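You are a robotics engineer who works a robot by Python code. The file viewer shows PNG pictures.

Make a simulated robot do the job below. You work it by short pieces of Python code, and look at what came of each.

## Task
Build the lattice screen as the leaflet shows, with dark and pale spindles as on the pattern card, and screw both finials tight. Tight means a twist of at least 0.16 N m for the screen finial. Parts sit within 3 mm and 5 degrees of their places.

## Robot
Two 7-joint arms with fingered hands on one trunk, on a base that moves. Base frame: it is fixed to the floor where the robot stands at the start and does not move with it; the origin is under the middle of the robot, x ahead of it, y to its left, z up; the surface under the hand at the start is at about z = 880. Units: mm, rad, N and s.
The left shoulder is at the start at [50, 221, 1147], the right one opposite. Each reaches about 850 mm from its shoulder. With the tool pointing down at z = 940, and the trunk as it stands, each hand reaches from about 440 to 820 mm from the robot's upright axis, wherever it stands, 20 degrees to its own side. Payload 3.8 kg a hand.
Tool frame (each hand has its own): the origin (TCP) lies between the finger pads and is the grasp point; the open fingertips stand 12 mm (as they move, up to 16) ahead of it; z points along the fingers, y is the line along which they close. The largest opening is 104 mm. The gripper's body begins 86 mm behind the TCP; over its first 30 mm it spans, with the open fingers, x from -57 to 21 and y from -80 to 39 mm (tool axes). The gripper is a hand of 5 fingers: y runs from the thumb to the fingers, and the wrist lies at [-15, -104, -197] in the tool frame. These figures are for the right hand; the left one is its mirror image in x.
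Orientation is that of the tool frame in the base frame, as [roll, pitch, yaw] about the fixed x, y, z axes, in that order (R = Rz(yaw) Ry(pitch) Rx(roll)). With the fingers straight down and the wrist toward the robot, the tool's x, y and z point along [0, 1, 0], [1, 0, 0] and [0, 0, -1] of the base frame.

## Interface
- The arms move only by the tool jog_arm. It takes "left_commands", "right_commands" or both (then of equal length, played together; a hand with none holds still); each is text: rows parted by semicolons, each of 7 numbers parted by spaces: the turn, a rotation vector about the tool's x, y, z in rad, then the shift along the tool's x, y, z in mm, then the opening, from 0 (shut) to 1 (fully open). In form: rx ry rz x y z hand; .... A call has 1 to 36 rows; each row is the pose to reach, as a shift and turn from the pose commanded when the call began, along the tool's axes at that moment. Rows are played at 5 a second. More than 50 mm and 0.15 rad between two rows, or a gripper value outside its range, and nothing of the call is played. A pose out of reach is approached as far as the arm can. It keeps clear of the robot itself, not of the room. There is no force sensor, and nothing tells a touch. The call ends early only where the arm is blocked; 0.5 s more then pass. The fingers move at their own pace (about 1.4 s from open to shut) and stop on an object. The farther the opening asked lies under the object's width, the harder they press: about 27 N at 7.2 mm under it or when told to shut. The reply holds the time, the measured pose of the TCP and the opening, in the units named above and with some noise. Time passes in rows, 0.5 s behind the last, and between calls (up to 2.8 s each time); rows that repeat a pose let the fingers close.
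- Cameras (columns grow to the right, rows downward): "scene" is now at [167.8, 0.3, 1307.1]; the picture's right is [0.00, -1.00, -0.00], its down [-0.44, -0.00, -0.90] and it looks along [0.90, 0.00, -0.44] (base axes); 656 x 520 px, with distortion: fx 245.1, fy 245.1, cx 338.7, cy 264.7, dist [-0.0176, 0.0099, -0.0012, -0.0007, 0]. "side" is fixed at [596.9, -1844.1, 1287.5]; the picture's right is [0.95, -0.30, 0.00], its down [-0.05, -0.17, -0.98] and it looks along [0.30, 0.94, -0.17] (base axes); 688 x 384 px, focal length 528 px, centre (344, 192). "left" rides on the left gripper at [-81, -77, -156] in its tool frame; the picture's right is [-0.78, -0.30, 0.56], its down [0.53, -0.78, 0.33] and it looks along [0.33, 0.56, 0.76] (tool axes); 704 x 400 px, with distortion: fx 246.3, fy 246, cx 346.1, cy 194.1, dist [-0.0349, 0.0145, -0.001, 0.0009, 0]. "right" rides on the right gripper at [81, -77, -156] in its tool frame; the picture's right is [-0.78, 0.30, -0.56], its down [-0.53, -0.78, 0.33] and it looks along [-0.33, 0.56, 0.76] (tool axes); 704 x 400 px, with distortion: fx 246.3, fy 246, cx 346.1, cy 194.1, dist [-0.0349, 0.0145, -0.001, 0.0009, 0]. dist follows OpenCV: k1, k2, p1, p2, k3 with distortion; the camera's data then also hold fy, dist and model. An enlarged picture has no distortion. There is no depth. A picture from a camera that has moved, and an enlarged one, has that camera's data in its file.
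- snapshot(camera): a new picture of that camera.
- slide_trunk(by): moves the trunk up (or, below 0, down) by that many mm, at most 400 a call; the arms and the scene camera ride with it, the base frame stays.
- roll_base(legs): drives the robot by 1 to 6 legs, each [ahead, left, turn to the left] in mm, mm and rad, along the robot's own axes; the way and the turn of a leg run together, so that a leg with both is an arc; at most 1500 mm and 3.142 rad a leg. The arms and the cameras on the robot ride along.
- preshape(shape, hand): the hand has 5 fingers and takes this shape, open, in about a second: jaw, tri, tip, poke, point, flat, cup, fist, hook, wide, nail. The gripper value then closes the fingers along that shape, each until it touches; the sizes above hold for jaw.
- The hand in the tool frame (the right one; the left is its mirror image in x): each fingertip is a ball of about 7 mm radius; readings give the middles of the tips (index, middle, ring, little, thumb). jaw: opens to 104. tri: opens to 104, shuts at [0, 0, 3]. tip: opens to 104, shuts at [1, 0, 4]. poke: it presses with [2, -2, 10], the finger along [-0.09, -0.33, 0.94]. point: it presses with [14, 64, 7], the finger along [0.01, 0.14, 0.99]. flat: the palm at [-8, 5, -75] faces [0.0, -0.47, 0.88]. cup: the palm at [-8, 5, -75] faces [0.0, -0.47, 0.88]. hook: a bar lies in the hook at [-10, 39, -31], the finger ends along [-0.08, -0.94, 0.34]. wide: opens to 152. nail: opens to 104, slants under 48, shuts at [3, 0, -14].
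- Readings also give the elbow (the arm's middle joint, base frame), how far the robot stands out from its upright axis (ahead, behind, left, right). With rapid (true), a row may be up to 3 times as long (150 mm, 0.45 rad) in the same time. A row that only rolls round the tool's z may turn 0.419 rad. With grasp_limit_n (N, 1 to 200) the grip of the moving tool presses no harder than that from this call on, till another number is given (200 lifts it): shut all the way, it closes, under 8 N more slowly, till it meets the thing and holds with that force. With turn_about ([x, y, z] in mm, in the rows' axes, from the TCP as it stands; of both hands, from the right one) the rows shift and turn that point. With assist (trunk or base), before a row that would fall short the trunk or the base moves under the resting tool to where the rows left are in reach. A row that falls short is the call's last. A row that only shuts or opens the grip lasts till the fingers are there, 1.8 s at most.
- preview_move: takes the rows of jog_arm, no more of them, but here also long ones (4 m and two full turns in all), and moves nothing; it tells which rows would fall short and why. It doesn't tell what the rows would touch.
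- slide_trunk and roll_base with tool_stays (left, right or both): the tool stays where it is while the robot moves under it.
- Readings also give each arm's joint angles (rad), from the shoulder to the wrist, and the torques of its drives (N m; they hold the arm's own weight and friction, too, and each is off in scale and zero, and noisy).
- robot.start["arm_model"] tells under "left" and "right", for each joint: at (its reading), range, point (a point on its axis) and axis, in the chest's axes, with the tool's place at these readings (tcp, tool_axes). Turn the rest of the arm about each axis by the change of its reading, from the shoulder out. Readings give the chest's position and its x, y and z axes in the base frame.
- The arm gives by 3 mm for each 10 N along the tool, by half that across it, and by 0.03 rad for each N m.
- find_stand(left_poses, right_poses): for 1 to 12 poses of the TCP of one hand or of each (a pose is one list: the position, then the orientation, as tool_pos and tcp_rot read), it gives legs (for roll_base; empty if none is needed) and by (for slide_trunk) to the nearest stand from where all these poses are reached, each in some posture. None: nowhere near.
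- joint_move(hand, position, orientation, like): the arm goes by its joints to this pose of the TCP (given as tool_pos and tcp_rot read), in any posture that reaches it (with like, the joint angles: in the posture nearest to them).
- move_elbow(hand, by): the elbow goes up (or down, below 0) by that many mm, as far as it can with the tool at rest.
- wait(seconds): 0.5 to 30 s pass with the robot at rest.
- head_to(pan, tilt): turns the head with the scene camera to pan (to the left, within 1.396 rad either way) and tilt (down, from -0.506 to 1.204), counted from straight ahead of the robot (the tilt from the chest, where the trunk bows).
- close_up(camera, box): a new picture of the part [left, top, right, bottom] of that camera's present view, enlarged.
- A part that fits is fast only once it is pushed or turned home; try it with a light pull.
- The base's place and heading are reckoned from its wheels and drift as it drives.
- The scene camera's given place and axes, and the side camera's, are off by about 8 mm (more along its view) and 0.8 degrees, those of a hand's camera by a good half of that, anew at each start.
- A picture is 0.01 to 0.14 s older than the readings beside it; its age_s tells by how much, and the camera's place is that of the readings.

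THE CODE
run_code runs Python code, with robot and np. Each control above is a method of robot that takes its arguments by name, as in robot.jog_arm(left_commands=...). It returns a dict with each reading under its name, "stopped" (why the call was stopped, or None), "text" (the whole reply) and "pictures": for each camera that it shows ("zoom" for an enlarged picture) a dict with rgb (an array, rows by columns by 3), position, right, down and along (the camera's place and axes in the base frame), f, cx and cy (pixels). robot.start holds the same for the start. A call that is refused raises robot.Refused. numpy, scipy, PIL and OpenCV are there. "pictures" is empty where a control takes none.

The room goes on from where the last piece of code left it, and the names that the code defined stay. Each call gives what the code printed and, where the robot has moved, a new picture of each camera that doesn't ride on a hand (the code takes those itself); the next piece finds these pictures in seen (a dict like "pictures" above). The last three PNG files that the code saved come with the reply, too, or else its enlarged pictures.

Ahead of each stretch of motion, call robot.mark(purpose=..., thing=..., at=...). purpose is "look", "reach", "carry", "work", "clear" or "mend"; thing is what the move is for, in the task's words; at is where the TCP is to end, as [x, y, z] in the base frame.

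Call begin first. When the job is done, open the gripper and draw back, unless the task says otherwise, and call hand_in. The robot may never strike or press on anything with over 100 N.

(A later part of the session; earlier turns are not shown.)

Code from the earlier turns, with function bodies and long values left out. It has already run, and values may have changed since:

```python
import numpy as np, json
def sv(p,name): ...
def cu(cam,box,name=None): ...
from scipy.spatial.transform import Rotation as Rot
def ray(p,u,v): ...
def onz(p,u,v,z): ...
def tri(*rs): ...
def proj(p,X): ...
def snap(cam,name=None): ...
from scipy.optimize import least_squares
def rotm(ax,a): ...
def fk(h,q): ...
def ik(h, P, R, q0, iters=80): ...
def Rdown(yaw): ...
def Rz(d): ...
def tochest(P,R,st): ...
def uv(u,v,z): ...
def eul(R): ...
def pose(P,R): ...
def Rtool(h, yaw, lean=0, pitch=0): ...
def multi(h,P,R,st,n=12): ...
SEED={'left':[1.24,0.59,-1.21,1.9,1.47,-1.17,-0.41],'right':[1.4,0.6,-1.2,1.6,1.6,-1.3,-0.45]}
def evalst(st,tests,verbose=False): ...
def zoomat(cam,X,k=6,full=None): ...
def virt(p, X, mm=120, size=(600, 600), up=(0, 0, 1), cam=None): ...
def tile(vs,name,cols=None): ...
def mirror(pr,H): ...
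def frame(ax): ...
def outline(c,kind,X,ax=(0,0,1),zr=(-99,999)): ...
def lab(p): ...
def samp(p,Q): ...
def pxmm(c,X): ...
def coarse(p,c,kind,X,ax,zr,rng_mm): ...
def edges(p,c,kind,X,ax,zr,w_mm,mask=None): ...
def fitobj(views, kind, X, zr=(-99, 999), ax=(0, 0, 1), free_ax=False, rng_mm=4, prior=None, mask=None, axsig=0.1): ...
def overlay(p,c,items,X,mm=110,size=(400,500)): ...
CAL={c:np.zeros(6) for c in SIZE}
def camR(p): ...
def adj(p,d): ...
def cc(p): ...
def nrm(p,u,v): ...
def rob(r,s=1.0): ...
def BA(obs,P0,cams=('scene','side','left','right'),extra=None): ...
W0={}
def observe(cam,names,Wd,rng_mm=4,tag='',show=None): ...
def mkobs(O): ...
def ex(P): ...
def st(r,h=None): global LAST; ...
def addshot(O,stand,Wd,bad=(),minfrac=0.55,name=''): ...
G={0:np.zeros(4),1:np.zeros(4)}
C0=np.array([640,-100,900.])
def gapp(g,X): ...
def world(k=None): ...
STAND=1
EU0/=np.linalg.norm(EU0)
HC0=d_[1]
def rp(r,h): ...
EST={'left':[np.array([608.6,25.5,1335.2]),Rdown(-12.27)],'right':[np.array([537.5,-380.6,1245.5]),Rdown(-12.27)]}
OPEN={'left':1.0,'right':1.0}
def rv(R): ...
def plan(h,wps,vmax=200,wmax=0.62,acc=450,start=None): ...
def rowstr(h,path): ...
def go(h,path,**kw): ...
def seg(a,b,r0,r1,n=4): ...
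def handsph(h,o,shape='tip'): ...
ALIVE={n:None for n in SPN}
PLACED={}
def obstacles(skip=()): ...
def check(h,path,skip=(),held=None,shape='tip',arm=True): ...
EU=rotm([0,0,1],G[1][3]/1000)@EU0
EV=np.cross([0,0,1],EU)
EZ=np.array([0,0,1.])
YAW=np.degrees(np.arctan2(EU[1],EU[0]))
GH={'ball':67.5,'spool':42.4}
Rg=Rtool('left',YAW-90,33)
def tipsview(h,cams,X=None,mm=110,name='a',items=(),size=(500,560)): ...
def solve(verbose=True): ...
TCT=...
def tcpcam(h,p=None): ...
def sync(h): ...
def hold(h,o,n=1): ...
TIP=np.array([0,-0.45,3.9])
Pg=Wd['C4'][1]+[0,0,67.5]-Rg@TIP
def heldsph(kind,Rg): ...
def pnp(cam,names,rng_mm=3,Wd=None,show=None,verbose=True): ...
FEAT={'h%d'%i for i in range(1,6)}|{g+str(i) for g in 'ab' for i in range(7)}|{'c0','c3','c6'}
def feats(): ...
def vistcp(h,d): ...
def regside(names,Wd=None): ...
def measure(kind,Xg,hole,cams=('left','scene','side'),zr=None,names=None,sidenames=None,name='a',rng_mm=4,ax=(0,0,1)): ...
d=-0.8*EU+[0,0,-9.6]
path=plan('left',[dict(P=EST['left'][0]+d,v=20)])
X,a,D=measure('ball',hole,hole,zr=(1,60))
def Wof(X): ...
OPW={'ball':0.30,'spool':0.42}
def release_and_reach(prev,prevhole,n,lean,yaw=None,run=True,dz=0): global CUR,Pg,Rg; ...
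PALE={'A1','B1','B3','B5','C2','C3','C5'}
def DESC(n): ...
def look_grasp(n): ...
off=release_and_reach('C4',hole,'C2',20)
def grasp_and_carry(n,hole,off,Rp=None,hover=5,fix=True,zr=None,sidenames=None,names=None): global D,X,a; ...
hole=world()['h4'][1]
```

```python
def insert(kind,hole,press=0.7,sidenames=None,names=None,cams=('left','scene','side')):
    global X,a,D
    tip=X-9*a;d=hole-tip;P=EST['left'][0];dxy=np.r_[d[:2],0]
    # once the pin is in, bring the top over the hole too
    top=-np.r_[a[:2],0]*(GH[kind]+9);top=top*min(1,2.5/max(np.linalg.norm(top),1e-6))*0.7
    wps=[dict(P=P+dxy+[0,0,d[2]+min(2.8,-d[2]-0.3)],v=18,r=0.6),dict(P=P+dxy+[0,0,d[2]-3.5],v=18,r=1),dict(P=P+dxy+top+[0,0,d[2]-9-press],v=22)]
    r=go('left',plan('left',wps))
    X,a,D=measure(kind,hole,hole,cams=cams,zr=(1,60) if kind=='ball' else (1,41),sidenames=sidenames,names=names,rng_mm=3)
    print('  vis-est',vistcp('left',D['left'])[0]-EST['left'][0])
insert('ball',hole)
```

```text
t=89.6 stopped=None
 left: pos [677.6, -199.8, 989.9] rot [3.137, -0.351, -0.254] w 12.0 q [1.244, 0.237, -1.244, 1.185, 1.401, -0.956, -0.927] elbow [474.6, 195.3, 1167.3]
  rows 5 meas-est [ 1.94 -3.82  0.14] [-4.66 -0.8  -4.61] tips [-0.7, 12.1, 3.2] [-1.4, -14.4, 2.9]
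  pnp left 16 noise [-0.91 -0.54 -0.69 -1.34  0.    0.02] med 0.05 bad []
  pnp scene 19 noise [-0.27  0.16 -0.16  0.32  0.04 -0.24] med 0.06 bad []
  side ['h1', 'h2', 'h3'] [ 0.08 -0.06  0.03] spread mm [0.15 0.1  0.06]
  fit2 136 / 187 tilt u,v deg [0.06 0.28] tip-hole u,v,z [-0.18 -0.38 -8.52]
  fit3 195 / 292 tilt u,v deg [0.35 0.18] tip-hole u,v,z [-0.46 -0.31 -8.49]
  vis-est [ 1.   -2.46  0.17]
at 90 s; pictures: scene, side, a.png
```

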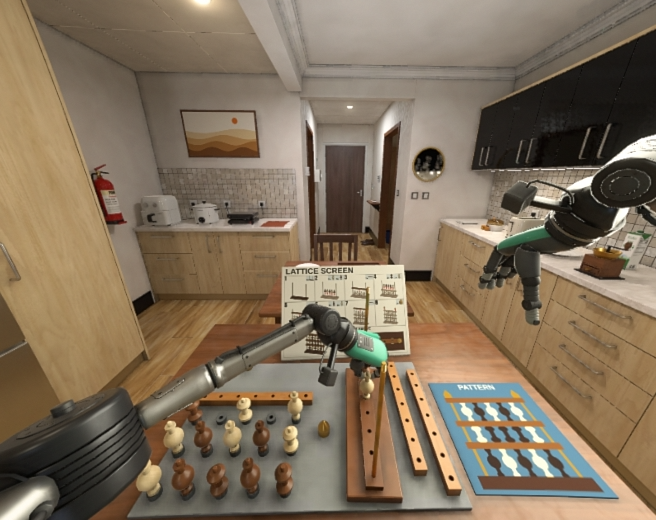

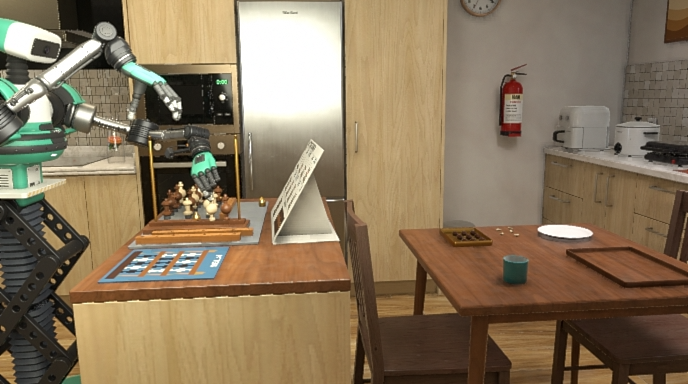

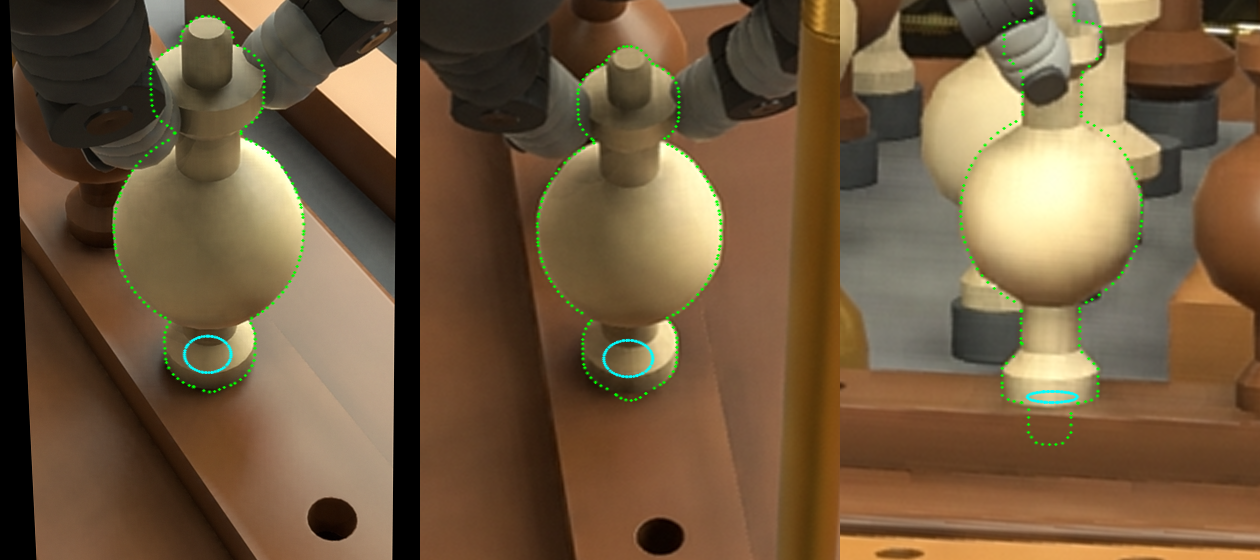

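```python
FEAT.discard('h4')
off=release_and_reach('C2',hole,'A4',15)
```

```text
clear [('A4', (5.1, 13, 10)), ('C2', (5.2, 0, 0)), ('A5', (21.0, 13, 0)), ('A3', (22.1, 13, 10)), ('C4', (33.6, 0, 0))] joint margin 0.37 ikerr 0.0 rows 14
t=91.3 stopped=None
 left: pos [677.6, -197.1, 988.8] rot [3.137, -0.351, -0.254] w 29.7 q [1.244, 0.237, -1.244, 1.183, 1.401, -0.956, -0.927] elbow [474.6, 195.3, 1167.3]
  rows 1 meas-est [ 1.94 -1.12 -0.96] [-4.66 -0.8  -4.61] tips [0.2, 23.0, 4.3] [0.2, -24.0, 2.7]
t=94.6 stopped=None
 left: pos [555.2, 62.7, 968.8] rot [-3.14, -0.265, -0.247] w 29.7 q [0.909, 1.197, -1.103, 2.096, 1.6, -0.908, -0.969] elbow [358.4, 445.5, 1189.1]
  rows 14 meas-est [ 3.37 -1.63 -2.21] [ 0.7  -3.48  4.38] tips [0.2, 23.0, 4.3] [0.2, -24.0, 2.7]
  pnp left 9 noise [ 0.76  0.   -0.8   0.19 -0.35 -0.32] med 0.07 bad []
  grasp: vis-est [ 1.46 -0.89 -1.69] tips mid - grip point u,v,z [ 1.73 -0.44 -1.25]
at 95 s; pictures: scene, side, a.png
```

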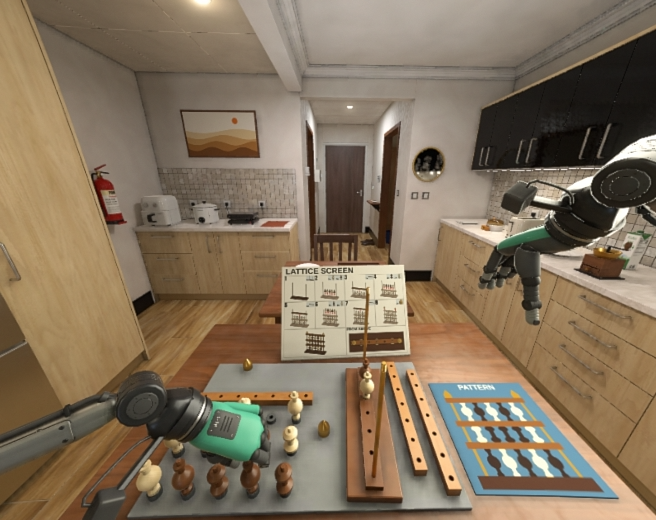

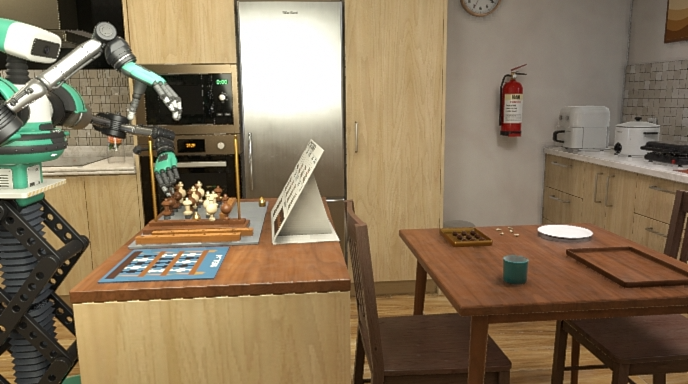

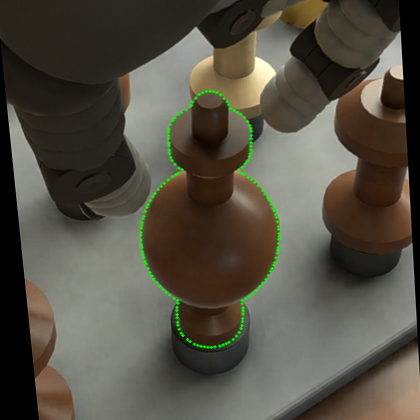

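```python
hole=world()['h3'][1]
grasp_and_carry('A4',hole,off)
```

```text
clear [('B5', (-16.5, 5, 68)), ('C2', (10.7, 12, 66)), ('fA', (16.1, 7, 68)), ('A5', (20.4, 3, 67)), ('B4', (21.5, 4, 67))] joint margin 0.39 ikerr 0.0 rows 13
  clear [('B5', (1.2, 5, 68)), ('C2', (10.7, 12, 66)), ('A3', (26.4, 0, 66)), ('A5', (26.4, 0, 66)), ('B4', (27.9, 4, 67))] joint margin 0.37 ikerr 0.0 rows 13
  clear [('C2', (10.7, 13, 66)), ('A3', (26.4, 0, 66)), ('A5', (26.4, 0, 66)), ('B5', (31.0, 6, 68)), ('B4', (33.3, 0, 66))] joint margin 0.37 ikerr 0.0 rows 14
t=99.1 stopped=None
 left: pos [633.8, -187.2, 1003.9] rot [3.137, -0.264, -0.249] w 11.0 q [1.246, 0.316, -1.244, 1.368, 1.41, -1.033, -0.771] elbow [475.1, 218.6, 1171.1]
  rows 16 meas-est [-0.68 -0.78 -0.37] [-4.84 -1.04  0.77] tips [-0.2, 11.6, 4.5] [-1.2, -16.3, 2.4]
  pnp left 12 noise [-1.   -0.32  0.46 -1.18 -0.4  -0.88] med 0.04 bad []
  pnp scene 18 noise [-0.21  0.03 -0.18  0.15 -0.03 -0.21] med 0.05 bad []
  side ['h1', 'h2', 'h3'] [ 0.08 -0.06  0.03] spread mm [0.16 0.08 0.06]
  fit2 172 / 244 tilt u,v deg [ 1.52 -0.21] tip-hole u,v,z [-1.98  1.34  6.13]
  fit3 229 / 368 tilt u,v deg [ 1.23 -0.18] tip-hole u,v,z [-1.91  1.31  6.09]
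  vis-est [-0.98 -0.6   0.82]
at 99 s; pictures: scene, side, a.png
```

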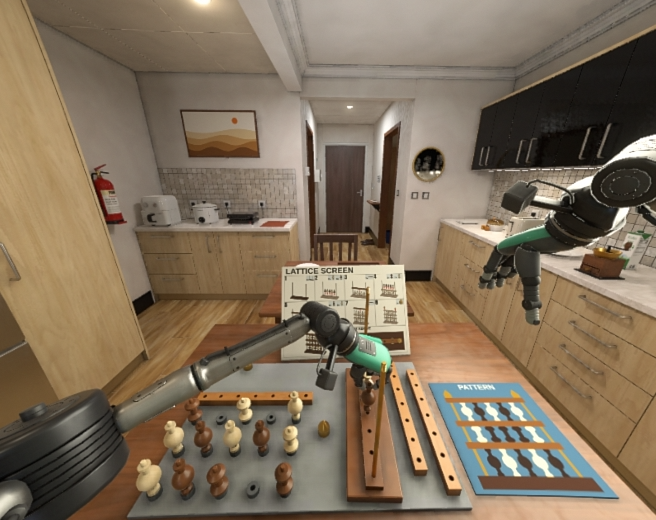

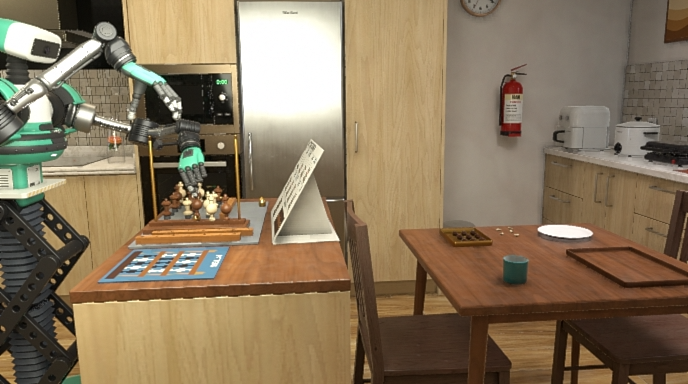

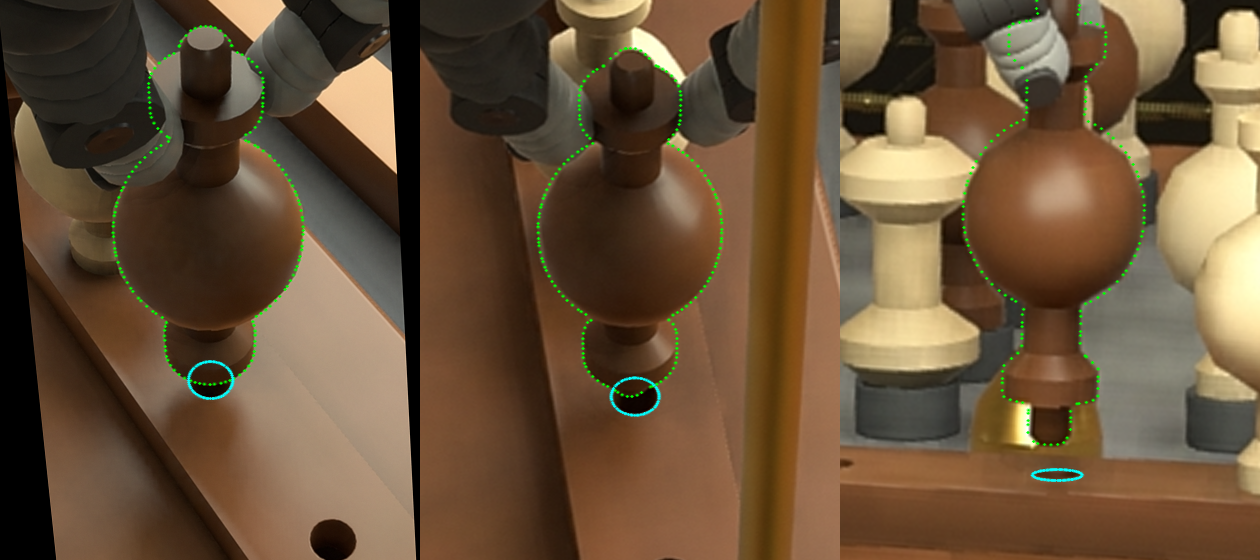

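```python
def seated(hole):
    d=X-9*a-hole;ok=d[2]<-7.9 and np.hypot(*d[:2])<1.3 and a[2]>np.cos(np.radians(4));print('  seated',ok);return ok
import shutil
insert('ball',hole);shutil.copy('a.png','b.png')
if seated(hole):
    FEAT.discard('h3');off=release_and_reach('A4',hole,'C5',12)
```

```text
t=100.6 stopped=None
 left: pos [634.4, -188.2, 988.5] rot [3.137, -0.264, -0.249] w 0.7 q [1.222, 0.305, -1.251, 1.346, 1.4, -1.011, -0.794] elbow [473.7, 212.4, 1162.2]
  rows 5 meas-est [-0.54 -0.48  0.02] [-4.84 -1.04  0.77] tips [-0.9, 6.9, 5.7] [-0.1, -12.3, 2.5]
  pnp left 12 noise [-0.7  -0.16 -0.03  0.14 -0.14 -0.05] med 0.13 bad []
  pnp scene 18 noise [-0.28  0.16 -0.17  0.28  0.09 -0.23] med 0.11 bad []
  side ['h1', 'h2', 'h3'] [ 0.08 -0.06  0.03] spread mm [0.16 0.09 0.06]
  fit2 21 / 50 tilt u,v deg [-0.73  2.93] tip-hole u,v,z [-5.21  1.1  -1.89]
  fit3 50 / 142 tilt u,v deg [0.9  8.09] tip-hole u,v,z [-7.   -2.79 -1.16]
  vis-est [-0.73 -0.64 -0.  ]
  seated False
at 101 s; pictures: scene, side, a.png, b.png
```

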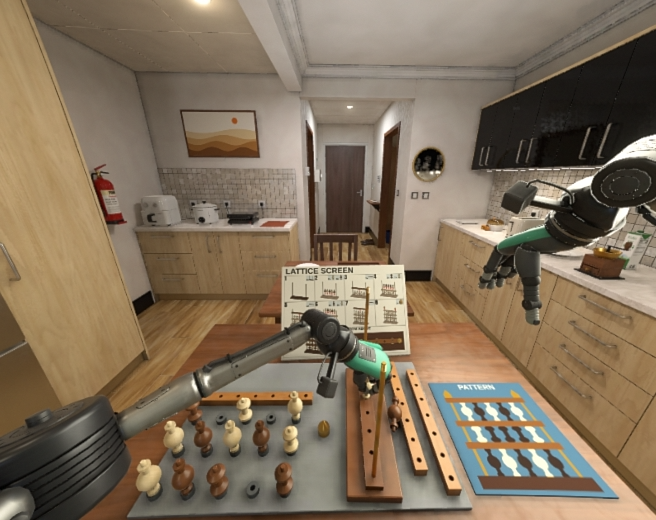

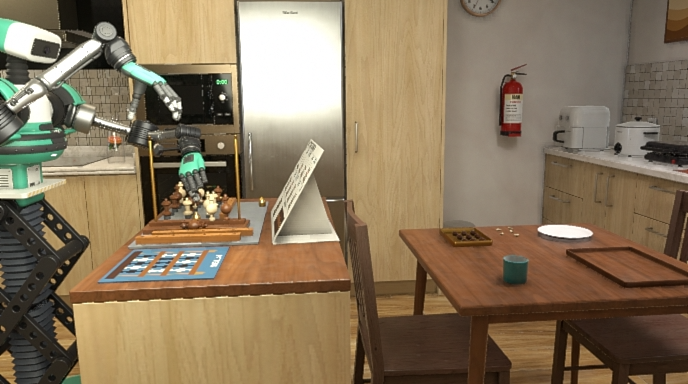

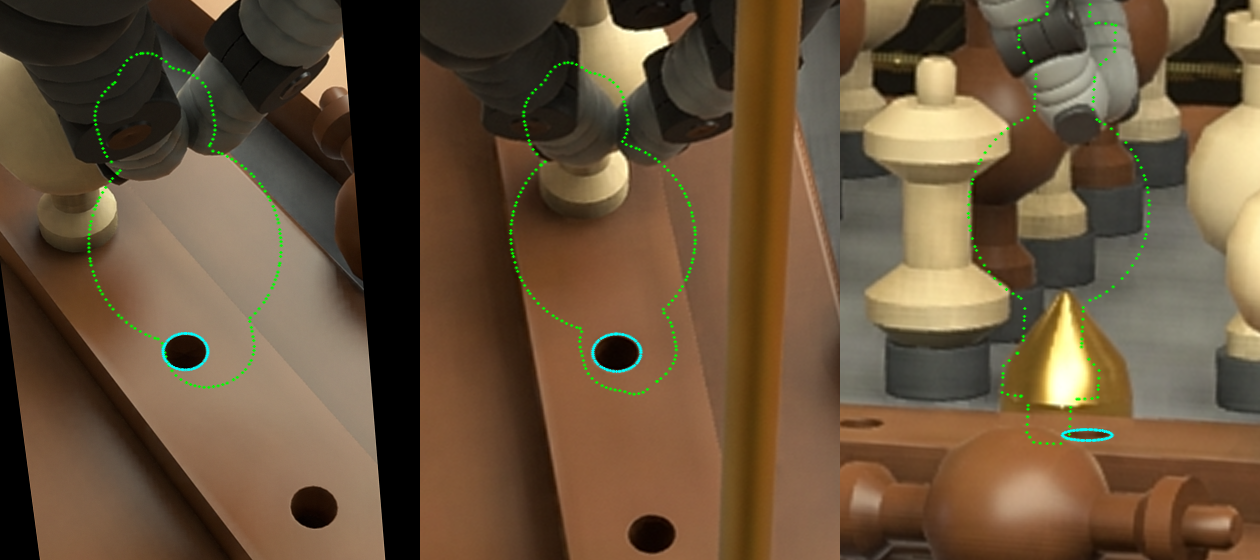

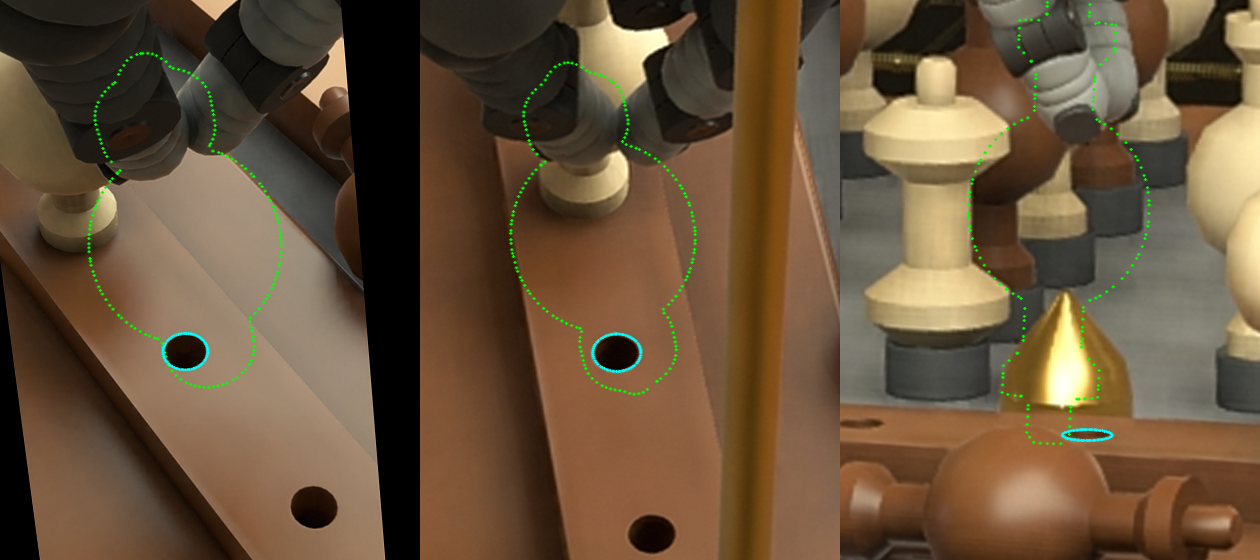

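```python
Xf=uv(640,-95,905)
zs=zoomat('scene',Xf,k=5);zr_=zoomat('right',Xf,k=5);zd=zoomat('side',Xf);zl=zoomat('left',Xf,k=3)
tile([virt(z,Xf,150,(760,600),cam=cc(z)) for z in (zs,zr_,zd,zl)],'a',2)
snap('left','b')
for cam in ('scene','right'): d,O=pnp(cam,feats())
```

```text
pnp scene 18 noise [-0.27  0.16 -0.17  0.29  0.09 -0.22] med 0.11 bad []
  pnp right 16 noise [-0.29 -0.22 -0.16 -0.26 -0.67 -0.15] med 0.15 bad []
at 101 s; pictures: a.png, b.png
```

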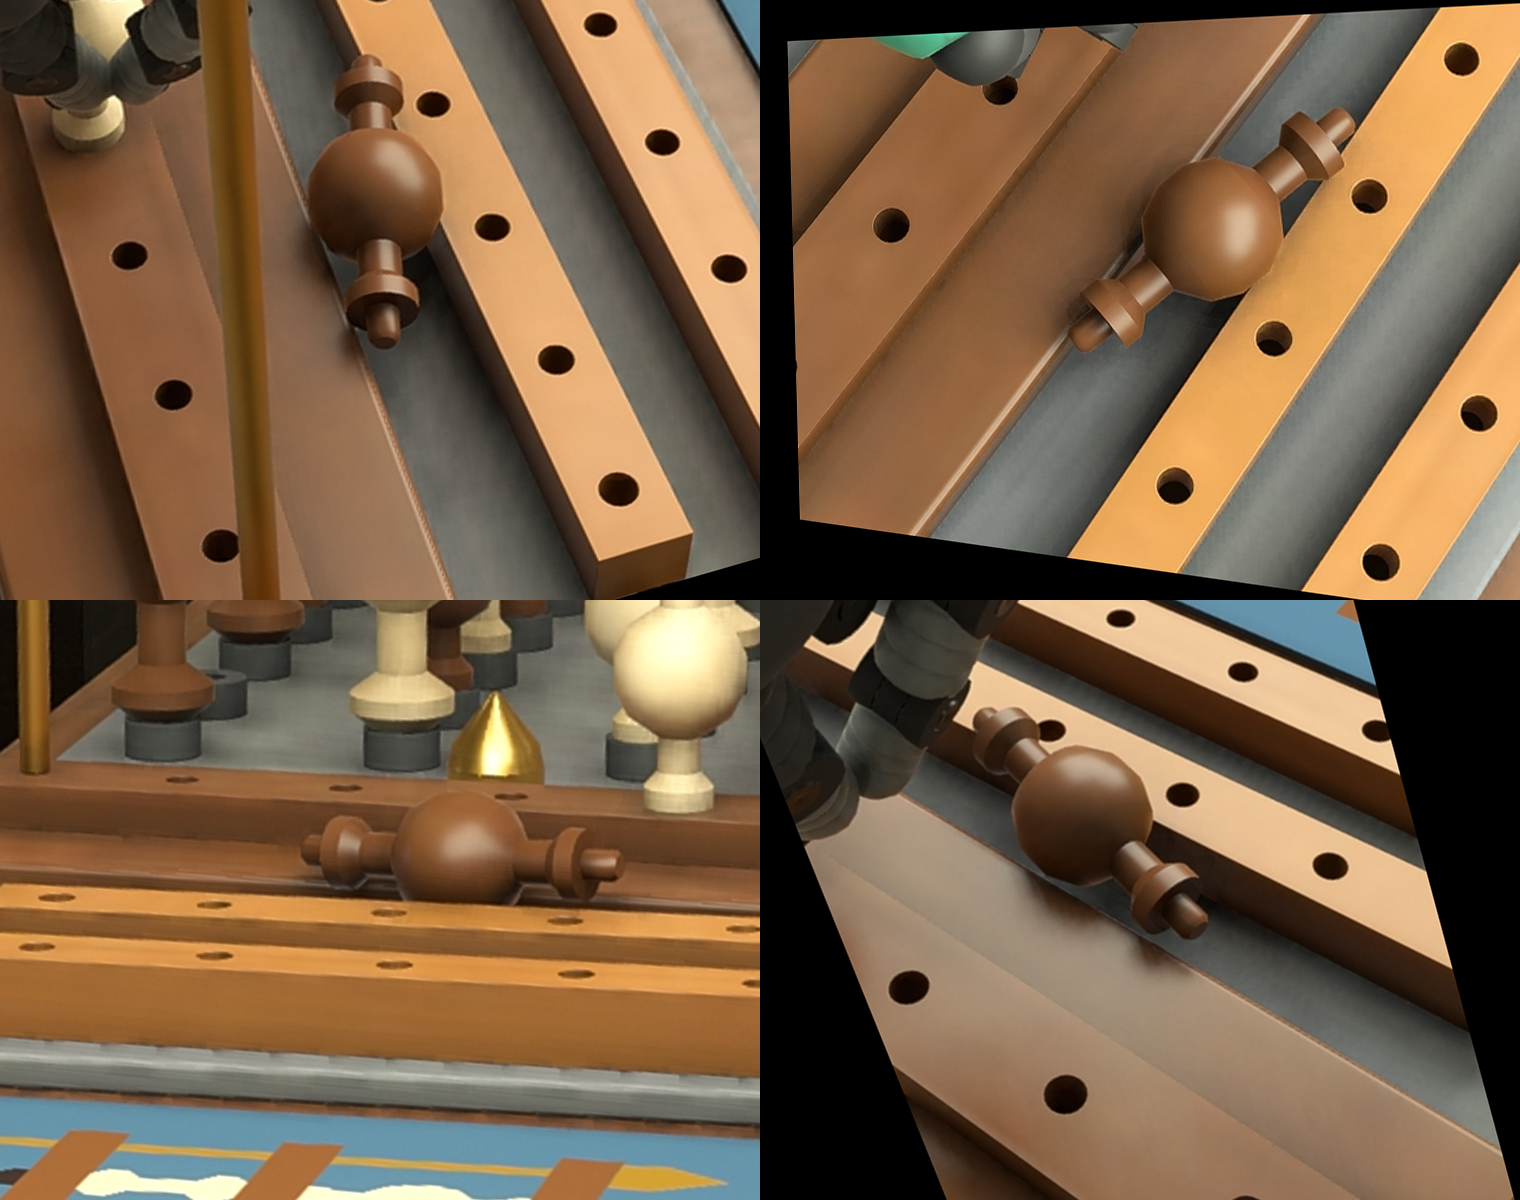

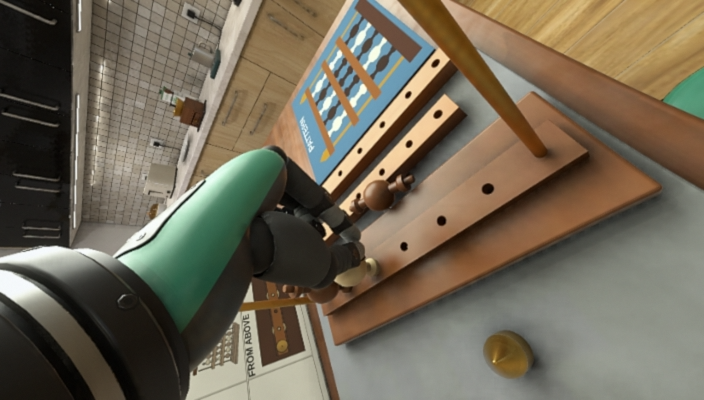

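```python
def fitobj(views,kind,X,zr=(-99,999),ax=(0,0,1),free_ax=False,rng_mm=4,prior=None,mask=None,axsig=0.1):
    X=np.array(X,float);ax=np.array(ax,float);ax/=np.linalg.norm(ax);ax0=ax.copy();F0=frame(ax0);X0=X.copy();offs=[np.zeros(3)]*len(views);t=np.zeros(2)
    if rng_mm: offs=[coarse(p,c,kind,X,ax,zr,rng_mm)-X for p,c in views]
    for it,w in enumerate([1.4,0.9,0.6,0.5] if not free_ax else [1.5,1.1,0.8,0.6,0.5]):
        Es=[edges(p,c,kind,X+(o if it==0 else 0),ax,zr,w,mask) for (p,c),o in zip(views,offs)]
        def res(x):
            a=ax0+F0[:,:2]@x[3:] if free_ax else ax;F=frame(a);r=[]
            for (p,c),(Pm,N,E) in zip(views,Es): r.append(((proj(c,Pm@F.T+x[:3])-E)*N).sum(1)/pxmm(c,X) if len(Pm) else np.zeros(0))
            r.append((x[:3]-X0)*0.01)
            if free_ax: r.append(x[3:]/axsig*0.2)
            if prior is not None: r.append(prior(x))
            return np.concatenate(r)
        x=X+(np.mean(offs,0) if it==0 else 0)
        if free_ax: x=np.r_[x,t]
        s=least_squares(res,x,loss='soft_l1' if it==0 else 'cauchy',f_scale=0.3 if it<2 else 0.15,x_scale=[1,1,1,.02,.02][:len(x)])
        X=s.x[:3]
        if free_ax: t=s.x[3:];ax=ax0+F0[:,:2]@t;ax/=np.linalg.norm(ax)
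    n=sum(len(e[0]) for e in Es);r=s.fun[:n]
    return X,ax,dict(n=n,inl=int((np.abs(r)<0.25).sum()),med=float(np.median(np.abs(r))) if n else 9,Es=Es)
Dd={c:pnp(c,feats())[0] for c in('scene','right','left')};Dd['side']=CAL['side']
vw=[(z,adj(z,Dd[z['cam']])) for z in (zs,zr_,zd,zl)]
vv=[virt(z,Xf,150,(760,600),cam=cc(z)) for z in (zs,zr_,zd,zl)]
near=tri(ray(vv[0],383,338),ray(vv[1],1078-760,342),ray(vv[2],302,850-600),ray(vv[3],1197-760,928-600))
far=tri(ray(vv[0],364,62),ray(vv[1],1346-760,119),ray(vv[2],620,864-600),ray(vv[3],982-760,716-600));print(near,far)
axf=near[0]-far[0];axf/=np.linalg.norm(axf);Xf0=(near[0]+far[0])/2-35*axf
XF,AF,inf=fitobj(vw,'ball',Xf0,ax=axf,free_ax=True,rng_mm=2);print(XF,AF*100,inf['inl'],inf['n'],np.degrees(np.arctan2(-AF[1],-AF[0])))
tile([overlay(z,c,[('ball',XF,AF)],XF+35*AF,100,(600,500)) for z,c in vw],'a',2)
Wd=world();HC=(Wd['h3'][1]);B=np.array([EU,EV,EZ])
for z in (-9,12,35,58,66,79): print(z,B@(XF+z*AF-HC))
for n in('a0','a2','a3','a6','b0','b6'): print(n,B@(Wd[n][1]-HC))
# base plate edge and rail edges
print('plate edge',tri(ray(vv[0],430,540),ray(vv[1],985-760,455)))
for q in [(400,445),(440,560)]: print(B@(onz(vv[0],*q,HC[2]-12)-HC))
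for q in [(1000-760,430),(925-760,530)]: print(B@(onz(vv[1],*q,HC[2]-12)-HC))
print('rail w',B@(onz(vv[0],596,561,HC[2]-10)-onz(vv[0],692,533,HC[2]-10)),B@(onz(vv[0],596,561,HC[2]-10)-Wd['a0'][1]))
```

```text
pnp scene 18 noise [-0.28  0.16 -0.16  0.29  0.09 -0.23] med 0.11 bad []
  pnp right 17 noise [-0.33 -0.18 -0.11 -0.22 -0.62 -0.11] med 0.14 bad []
  pnp left 12 noise [-0.7  -0.16 -0.03  0.14 -0.14 -0.05] med 0.13 bad []
(array([ 583.38, -228.19,  915.49]), [0.84, 0.81, 1.01, 0.71]) (array([ 660.15, -269.01,  920.74]), [0.42, 0.74, 0.74, 0.58])
[ 652.46 -264.95  920.17] [-87.96  47.22  -5.75] 396 630 -28.22733871268239
-9 [ 44.64 -74.2    0.68]
12 [ 24.29 -69.19  -0.53]
35 [  1.99 -63.69  -1.85]
58 [-20.3  -58.19  -3.17]
66 [-28.06 -56.28  -3.63]
79 [-40.66 -53.18  -4.38]
a0 [-93.75 -93.98  -9.99]
a2 [ -9.77 -90.74  -9.97]
a3 [ 34.27 -89.06  -9.96]
a6 [162.37 -84.23  -9.96]
b0 [-123.72 -145.87   -9.97]
b6 [ 132.53 -138.77   -9.96]
plate edge (array([ 551.  , -216.79,  881.77]), [4.26, 4.26])
[-65.53 -49.6  -12.  ]
[-99.06 -48.93 -12.  ]
[-67.23 -50.69 -12.  ]
[-97.46 -50.86 -12.  ]
rail w [-0.73 23.91  0.  ] [-17.2   11.15  -0.01]
at 101 s; pictures: a.png
```

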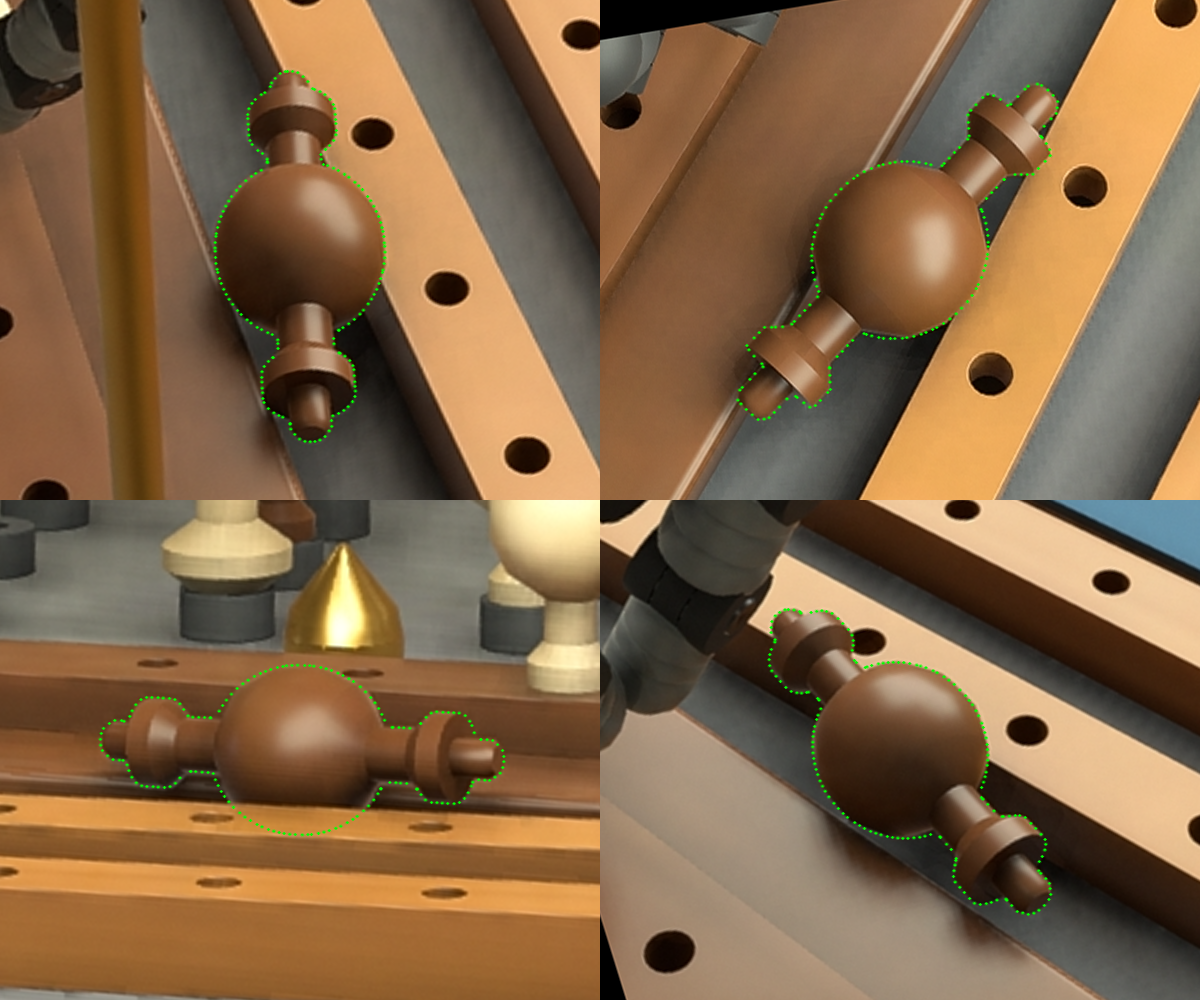

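```python
RC=np.array(LAST['chest axes']).T;pc=np.array(LAST['chest position'])
def ikw(h,P,R,q0,n=60):
    RC=np.array(LAST['chest axes']).T;pc=np.array(LAST['chest position'])
    q,e,m,pts=ik(h,RC.T@(P-pc),RC.T@R,q0,n);return q,round(float(e),1),round(float(m),2),RC@pts[3]+pc
TIPR=np.array([0,-0.45,3.9])
yawF=np.degrees(np.arctan2(-AF[1],-AF[0]))+90
RF=Rtool('right',yawF,35);GF=XF+58*AF;PF=GF-RF@TIPR
sT=RF.T@AF;print('axis in tool',sT)
def Rupright(sT,yaw):
    # tool orientation with sT straight up and tool y (projected) at yaw
    y=np.array([0,1.,0]);y=y-sT*(y@sT);y/=np.linalg.norm(y);A=np.c_[y,np.cross(sT,y),sT]
    yw=np.array([np.cos(np.radians(yaw)),np.sin(np.radians(yaw)),0]);return np.c_[yw,np.cross(EZ,yw),EZ]@A.T
RP=Rupright(sT,YAW-12);PP=HC+[0,0,58+12]-RP@TIPR
for nm,seed in [('mirror',SEED['right']),('spun',[1.21,0.75,-1.22,1.42,-1.37,1.16,2.06]),('now',LAST['right_joint angles'])]:
    print(nm);q=seed
    for n_,P_,R_ in [('above',PF+[0,-60,200],RF),('pick',PF,RF)]+[(f't{t}',PF+(PP-PF)*t+[0,-30,70],Rot.from_rotvec(rv(RP@RF.T)*t).as_matrix()@RF) for t in (0.33,0.66,1)]+[('place',PP,RP)]:
        q,e,m,el=ikw('right',P_,R_,q);print('  ',n_,q,e,m,el)
print(np.linalg.norm(rv(RP@RF.T)))
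```

```text
axis in tool [ 0.85 -0.   -0.53]
mirror
   above [ 1.22  1.16 -1.04  2.03  1.33 -0.94 -0.64] 0.0 0.48 [ 181.41 -499.83 1222.16]
   pick [ 0.78  0.95 -1.12  1.93  0.75 -0.68 -0.45] 0.0 0.58 [ 192.26 -466.04 1129.84]
   t0.33 [ 0.79  1.02 -0.88  1.93  1.15 -0.72 -0.07] 0.0 0.58 [ 181.81 -479.22 1149.89]
   t0.66 [ 0.67  0.99 -0.74  1.92  1.13 -0.65  0.55] 0.0 0.59 [ 173.66 -473.14 1132.07]
   t1 [ 0.45  0.85 -0.51  1.98  0.88 -0.69  1.3 ] 0.0 0.54 [ 162.09 -446.57 1085.7 ]
   place [ 0.33  0.7  -0.53  1.9   0.72 -0.61  1.25] 0.0 0.61 [ 154.77 -410.75 1045.64]
spun
   above [ 1.15  1.14 -0.97  2.03 -1.82  0.97  2.49] 0.0 0.48 [ 182.58 -498.14 1213.67]
   pick [ 0.26  0.54 -0.42  1.93 -2.46  1.01  2.19] 0.0 0.4 [ 154.07 -374.58 1018.35]
   t0.33 [ 0.34  0.31 -0.09  1.93 -2.34  1.31  2.61] 0.0 0.39 [ 193.43 -328.18 1005.03]
   t0.66 [ 0.35 -0.07  0.17  1.92 -2.51  1.44  2.98] 0.0 0.02 [ 220.44 -228.97  993.48]
   t1 [ 0.5  -0.4   0.54  1.99 -2.86  1.57  3.  ] 209.5 0.0 [ 266.53 -152.99 1027.78]
   place [ 0.3  -0.4   0.45  1.91 -2.78  1.36  3.  ] 192.1 0.0 [ 218.15 -140.03 1004.37]
now
   above [ 1.8   1.18 -1.68  2.01 -1.68  0.76 -3.  ] 247.5 0.0 [ 182.02 -501.65 1284.96]
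   pick [ 1.66  0.91 -2.15  1.93 -2.68  0.39 -2.83] 0.0 0.17 [ 251.8  -472.94 1256.03]
   t0.33 [ 1.85  1.06 -2.12  1.93 -1.95  0.28 -2.84] 0.0 0.16 [ 210.99 -491.81 1286.3 ]
   t0.66 [ 1.39  1.14 -1.59  1.92 -2.    0.34 -2.3 ] 0.0 0.6 [ 190.56 -497.99 1228.71]
   t1 [ 0.68  1.02 -0.82  1.98 -2.29  0.54 -1.61] 0.0 0.54 [ 168.57 -477.68 1138.49]
   place [ 0.35  0.73 -0.56  1.9  -2.43  0.59 -1.85] 0.0 0.43 [ 156.58 -417.76 1052.47]
2.1101267697779855
at 101 s; pictures: none, as the robot has not moved
```

```python
Wd=world();P=EST['left'][0].copy();Rn=Rtool('left',YAW-90,8);Pn=Wd['C5'][1]+[0,0,GH['ball']]-Rn@TIP
path=plan('left',[dict(P=P+[0,0,30],v=110,r=15,o=0.1),dict(P=P+EV*100+[0,0,50],r=40,o=0.3),dict(P=Pn+[0,0,45],R=Rn,v=150)])
if check('left',path)>5:
    robot.mark(purpose='reach',thing='pale spindle',at=[float(x) for x in Pn]);go('left',path)
robot.mark(purpose='mend',thing='fallen dark spindle',at=[float(x) for x in PF])
r=robot.preshape(shape='tip',hand='right');st(r,'right')
PA=PF+[0,0,230]-EV*90;RA=RF
qA,e,m,el=ikw('right',PA,RA,SEED['right']);print(qA,e,m,el,PA)
q0=np.array(LAST['right_joint angles']);RC=np.array(LAST['chest axes']).T;pc=np.array(LAST['chest position']);P0_=EST['right'][0]
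for t in np.linspace(0,1,9):
    p_,R_,pts,_=fk('right',q0+(qA-q0)*t);pw=RC@p_+pc;dl=(PA-P0_)/np.linalg.norm(PA-P0_)
    print(round(t,2),B@(pw-HC),'cam',B@(pw+RC@R_@TCT['right'][0]-HC),round(float(np.linalg.norm(pw-P0_-dl*np.clip((pw-P0_)@dl,0,np.linalg.norm(PA-P0_))))))
```

```text
clear [('C2', (26.9, 0, 10)), ('C5', (30.4, 6, 10))] joint margin 0.7 ikerr 0.0 rows 8
t=103.0 stopped=None
 left: pos [677.0, -20.8, 1015.1] rot [3.14, -0.14, -0.251] w 30.2 q [1.213, 0.654, -1.126, 1.405, 1.696, -1.23, -1.047] elbow [459.1, 314.6, 1178.8]
  rows 8 meas-est [ 0.45  2.31 -1.06] [-1.62  0.03 -0.26] tips [0.5, 21.6, 3.9] [-0.3, -22.7, 2.9]
t=103.9 stopped=None
 right: pos [537.7, -379.7, 1246.8] rot [-3.141, 0.001, 1.357] w 103.2 q [1.353, 1.084, -0.703, 1.918, -1.92, 1.719, -2.508] elbow [201.5, -496.8, 1246.0]
[ 1.24  1.27 -0.99  2.06  1.47 -0.97 -0.72] 0.0 0.45 [ 152.85 -508.06 1237.79] [ 577.34 -323.29 1150.02]
0.0 [ -46.35 -211.82  326.96] cam [-126.46 -133.23  482.42] 2
0.12 [-72.68 -97.97 343.73] cam [-138.64 -120.97  522.3 ] 111
0.25 [-110.28  -21.73  411.62] cam [-129.06 -141.71  560.01] 218
0.38 [-116.83   -4.48  503.16] cam [ -93.71 -184.07  566.24] 282
0.5 [-72.79 -38.96 567.56] cam [ -52.2  -224.48  523.74] 299
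0.62 [  2.52 -95.91 560.85] cam [ -35.37 -242.6   443.33] 267
0.75 [  61.38 -141.92  474.75] cam [ -61.99 -233.44  359.99] 197
0.88 [  57.88 -157.77  344.57] cam [-123.95 -208.28  310.66] 114
1.0 [ -22.39 -147.21  230.04] cam [-192.14 -184.98  310.79] 0
at 104 s; pictures: scene, side
```

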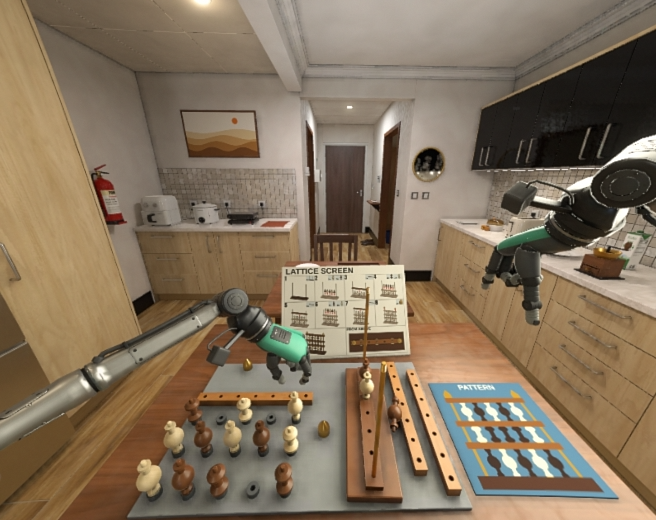

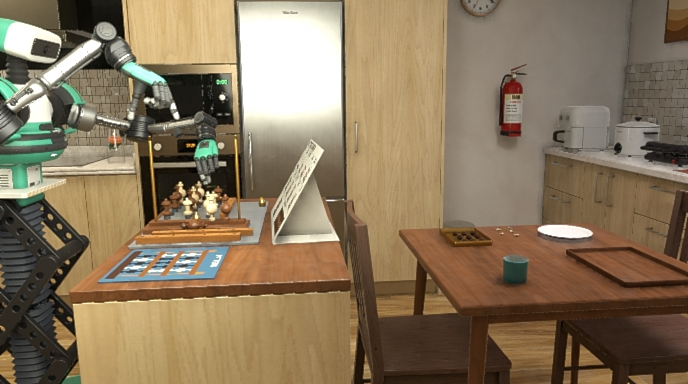

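```python
PA=HC-30*EU-215*EV+[0,0,320]
qA,e,m,el=ikw('right',PA,RA,SEED['right']);print(qA,e,m,el,PA)
try:
    r=robot.joint_move(hand='right',position=[float(x) for x in PA],orientation=[float(x) for x in eul(RA)],like=[float(x) for x in qA]);st(r);EST['right']=[PA.copy(),RA.copy()]
    print(rp(r,'right')[0]-PA,rv(rp(r,'right')[1]@RA.T)*1000,r['chest position'])
except robot.Refused as e: print('refused',e)
```

```text
[ 1.37  1.34 -0.87  1.92  1.73 -1.18 -0.91] 0.0 0.59 [ 132.66 -511.88 1260.82] [ 553.11 -387.05 1240.  ]
t=108.8 stopped=None
 left: pos [676.8, -21.2, 1015.3] rot [3.141, -0.142, -0.249] w 30.2 q [1.215, 0.654, -1.124, 1.407, 1.696, -1.23, -1.045] elbow [458.1, 315.9, 1176.9]
 right: pos [552.8, -387.5, 1239.6] rot [3.142, 0.607, 2.647] w 104.0 q [1.33, 1.326, -0.81, 1.92, 1.719, -1.197, -0.906] elbow [136.4, -510.7, 1257.0]
[-0.31 -0.45 -0.4 ] [ 1.54  3.56 -2.17] [111.8, 4.6, 1263.9]
at 109 s; pictures: scene, side
```

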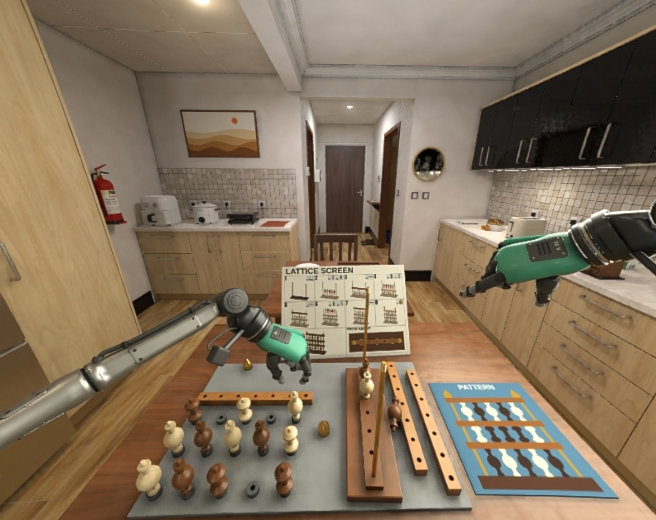

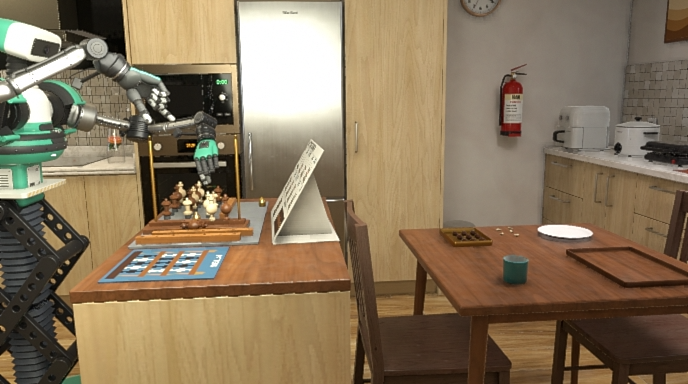

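```python
def addcal(h,name,extra=()):
    O=observe(h,feats()+list(extra),world(),5);O=[o for o in O if o['inl']>=0.85*max(o['n'],55) or o['kind']!='hole'];addshot(O,STAND,W0,name=name);solve(1)
    global HC,EU,EV,B,YAW
    EU=rotm([0,0,1],G[STAND][3]/1000)@EU0;EV=np.cross([0,0,1],EU);B=np.array([EU,EV,EZ]);YAW=np.degrees(np.arctan2(EU[1],EU[0]));HC=gapp(G[STAND],HC0)
XFw=Wof(XF)
addcal('right','r-high')
RAILS={'a':('a0','a6'),'b':('b0','b6'),'c':('c0','c6')};NRAIL=[]
def boxes():
    Wd=world();out={'plate':(HC+[0,0,-21],B.T,np.array([155,50,9])),'strip':(HC+[0,0,-6],B.T,np.array([145,14,6])),'mat':(HC+[0,0,-80],B.T,np.array([900,900,50]))}
    for k,(n0,n1) in RAILS.items():
        e=Wd[n1][1]-Wd[n0][1];e/=np.linalg.norm(e);out['rail '+k]=((Wd[n0][1]+Wd[n1][1])/2-[0,0,10],np.c_[e,np.cross(EZ,e),EZ],np.array([145,12,10]))
    for i,z in enumerate(NRAIL): out['set rail %d'%i]=(HC+[0,0,z-10],B.T,np.array([145,12,10]))
    return out
_check=check
def check(h,path,skip=(),held=None,shape='tip',arm=True):
    c=_check(h,path,skip,held,shape,arm);best={}
    for k,(c0,R0,hs) in boxes().items():
        if k in skip: continue
        for i,(P,R,o) in enumerate(path):
            S=handsph(h,o,shape);L=np.abs((S[:,:3]@R.T+P-c0)@R0)-hs;d=np.linalg.norm(np.maximum(L,0),axis=1)+np.minimum(L.max(1),0)-S[:,3]
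            if d.min()<best.get(k,(25,))[0]: best[k]=(round(float(d.min()),1),i,int(d.argmin()))
    if best: print('  boxes',best)
    return min([c]+[b[0] for b in best.values()])
XF=gapp(G[1],XFw);GF=XF+58*AF+[0,0,0.8];PF=GF-RF@TIPR
path=plan('right',[dict(P=PF+[0,0,90]-EV*20,R=RF,o=0.26,r=60),dict(P=PF+[0,0,20],v=110)])
check('right',path+[(PF,RF,0.26)])
if check('right',path)>8:
    go('right',path);addcal('right','r-pre')
    XF=gapp(G[1],XFw)
    tipsview('right',['right','scene','side'],X=GF+[0,0,8],mm=90,items=[('ball',XF,AF)])
```

```text
{'scene': array([-0.35, -5.36, -2.43,  3.58, 18.68,  0.32]), 'left': array([-0.6 ,  0.25,  0.84,  0.77, -5.8 ,  2.68]), 'right': array([-2.53, -2.99,  7.34, -3.11, -0.04, -7.97])} G {0: array([ 2.49,  1.58, -1.89,  0.84]), 1: array([-0.56,  0.04, -1.89, -1.18])}
r-high right 19 noise [ 0.26 -0.22  0.5  -1.54  3.5  -2.47] res 0.12 max a0 0.36
  clear [('C2', (25.8, 12, 39))] joint margin 0.41 ikerr 0.0 rows 13
  boxes {'plate': (2.0, 12, 0), 'strip': (10.4, 12, 2), 'mat': (20.0, 12, 0), 'rail a': (1.1, 12, 10)}
  clear [('C2', (31.4, 11, 39))] joint margin 0.41 ikerr 0.0 rows 12
  boxes {'plate': (22.0, 11, 0), 'strip': (22.1, 11, 0), 'rail a': (20.9, 11, 10)}
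t=111.7 stopped=None
 right: pos [601.7, -235.9, 941.2] rot [-3.139, 0.61, 2.65] w 23.3 q [0.888, 0.977, -1.192, 1.962, 0.787, -0.691, -0.407] elbow [199.8, -470.5, 1146.4]
  rows 12 meas-est [1.73 1.12 0.81] [-1.46  1.77 -0.42] tips [0.9, 19.1, 4.0] [0.7, -19.9, 3.4]
{'scene': array([-0.18, -5.37, -2.29,  3.58, 18.48,  0.24]), 'left': array([-0.56,  0.16,  0.94,  0.63, -5.83,  2.53]), 'right': array([-2.05, -2.99,  7.4 , -2.6 , -1.26, -7.53])} G {0: array([ 2.63,  1.48, -1.94,  1.04]), 1: array([-0.43, -0.05, -1.94, -0.94])}
r-pre right 14 noise [ 0.44 -0.21 -0.53  0.91 -2.15  1.51] res 0.19 max b1 0.33
at 112 s; pictures: scene, side, a.png
```

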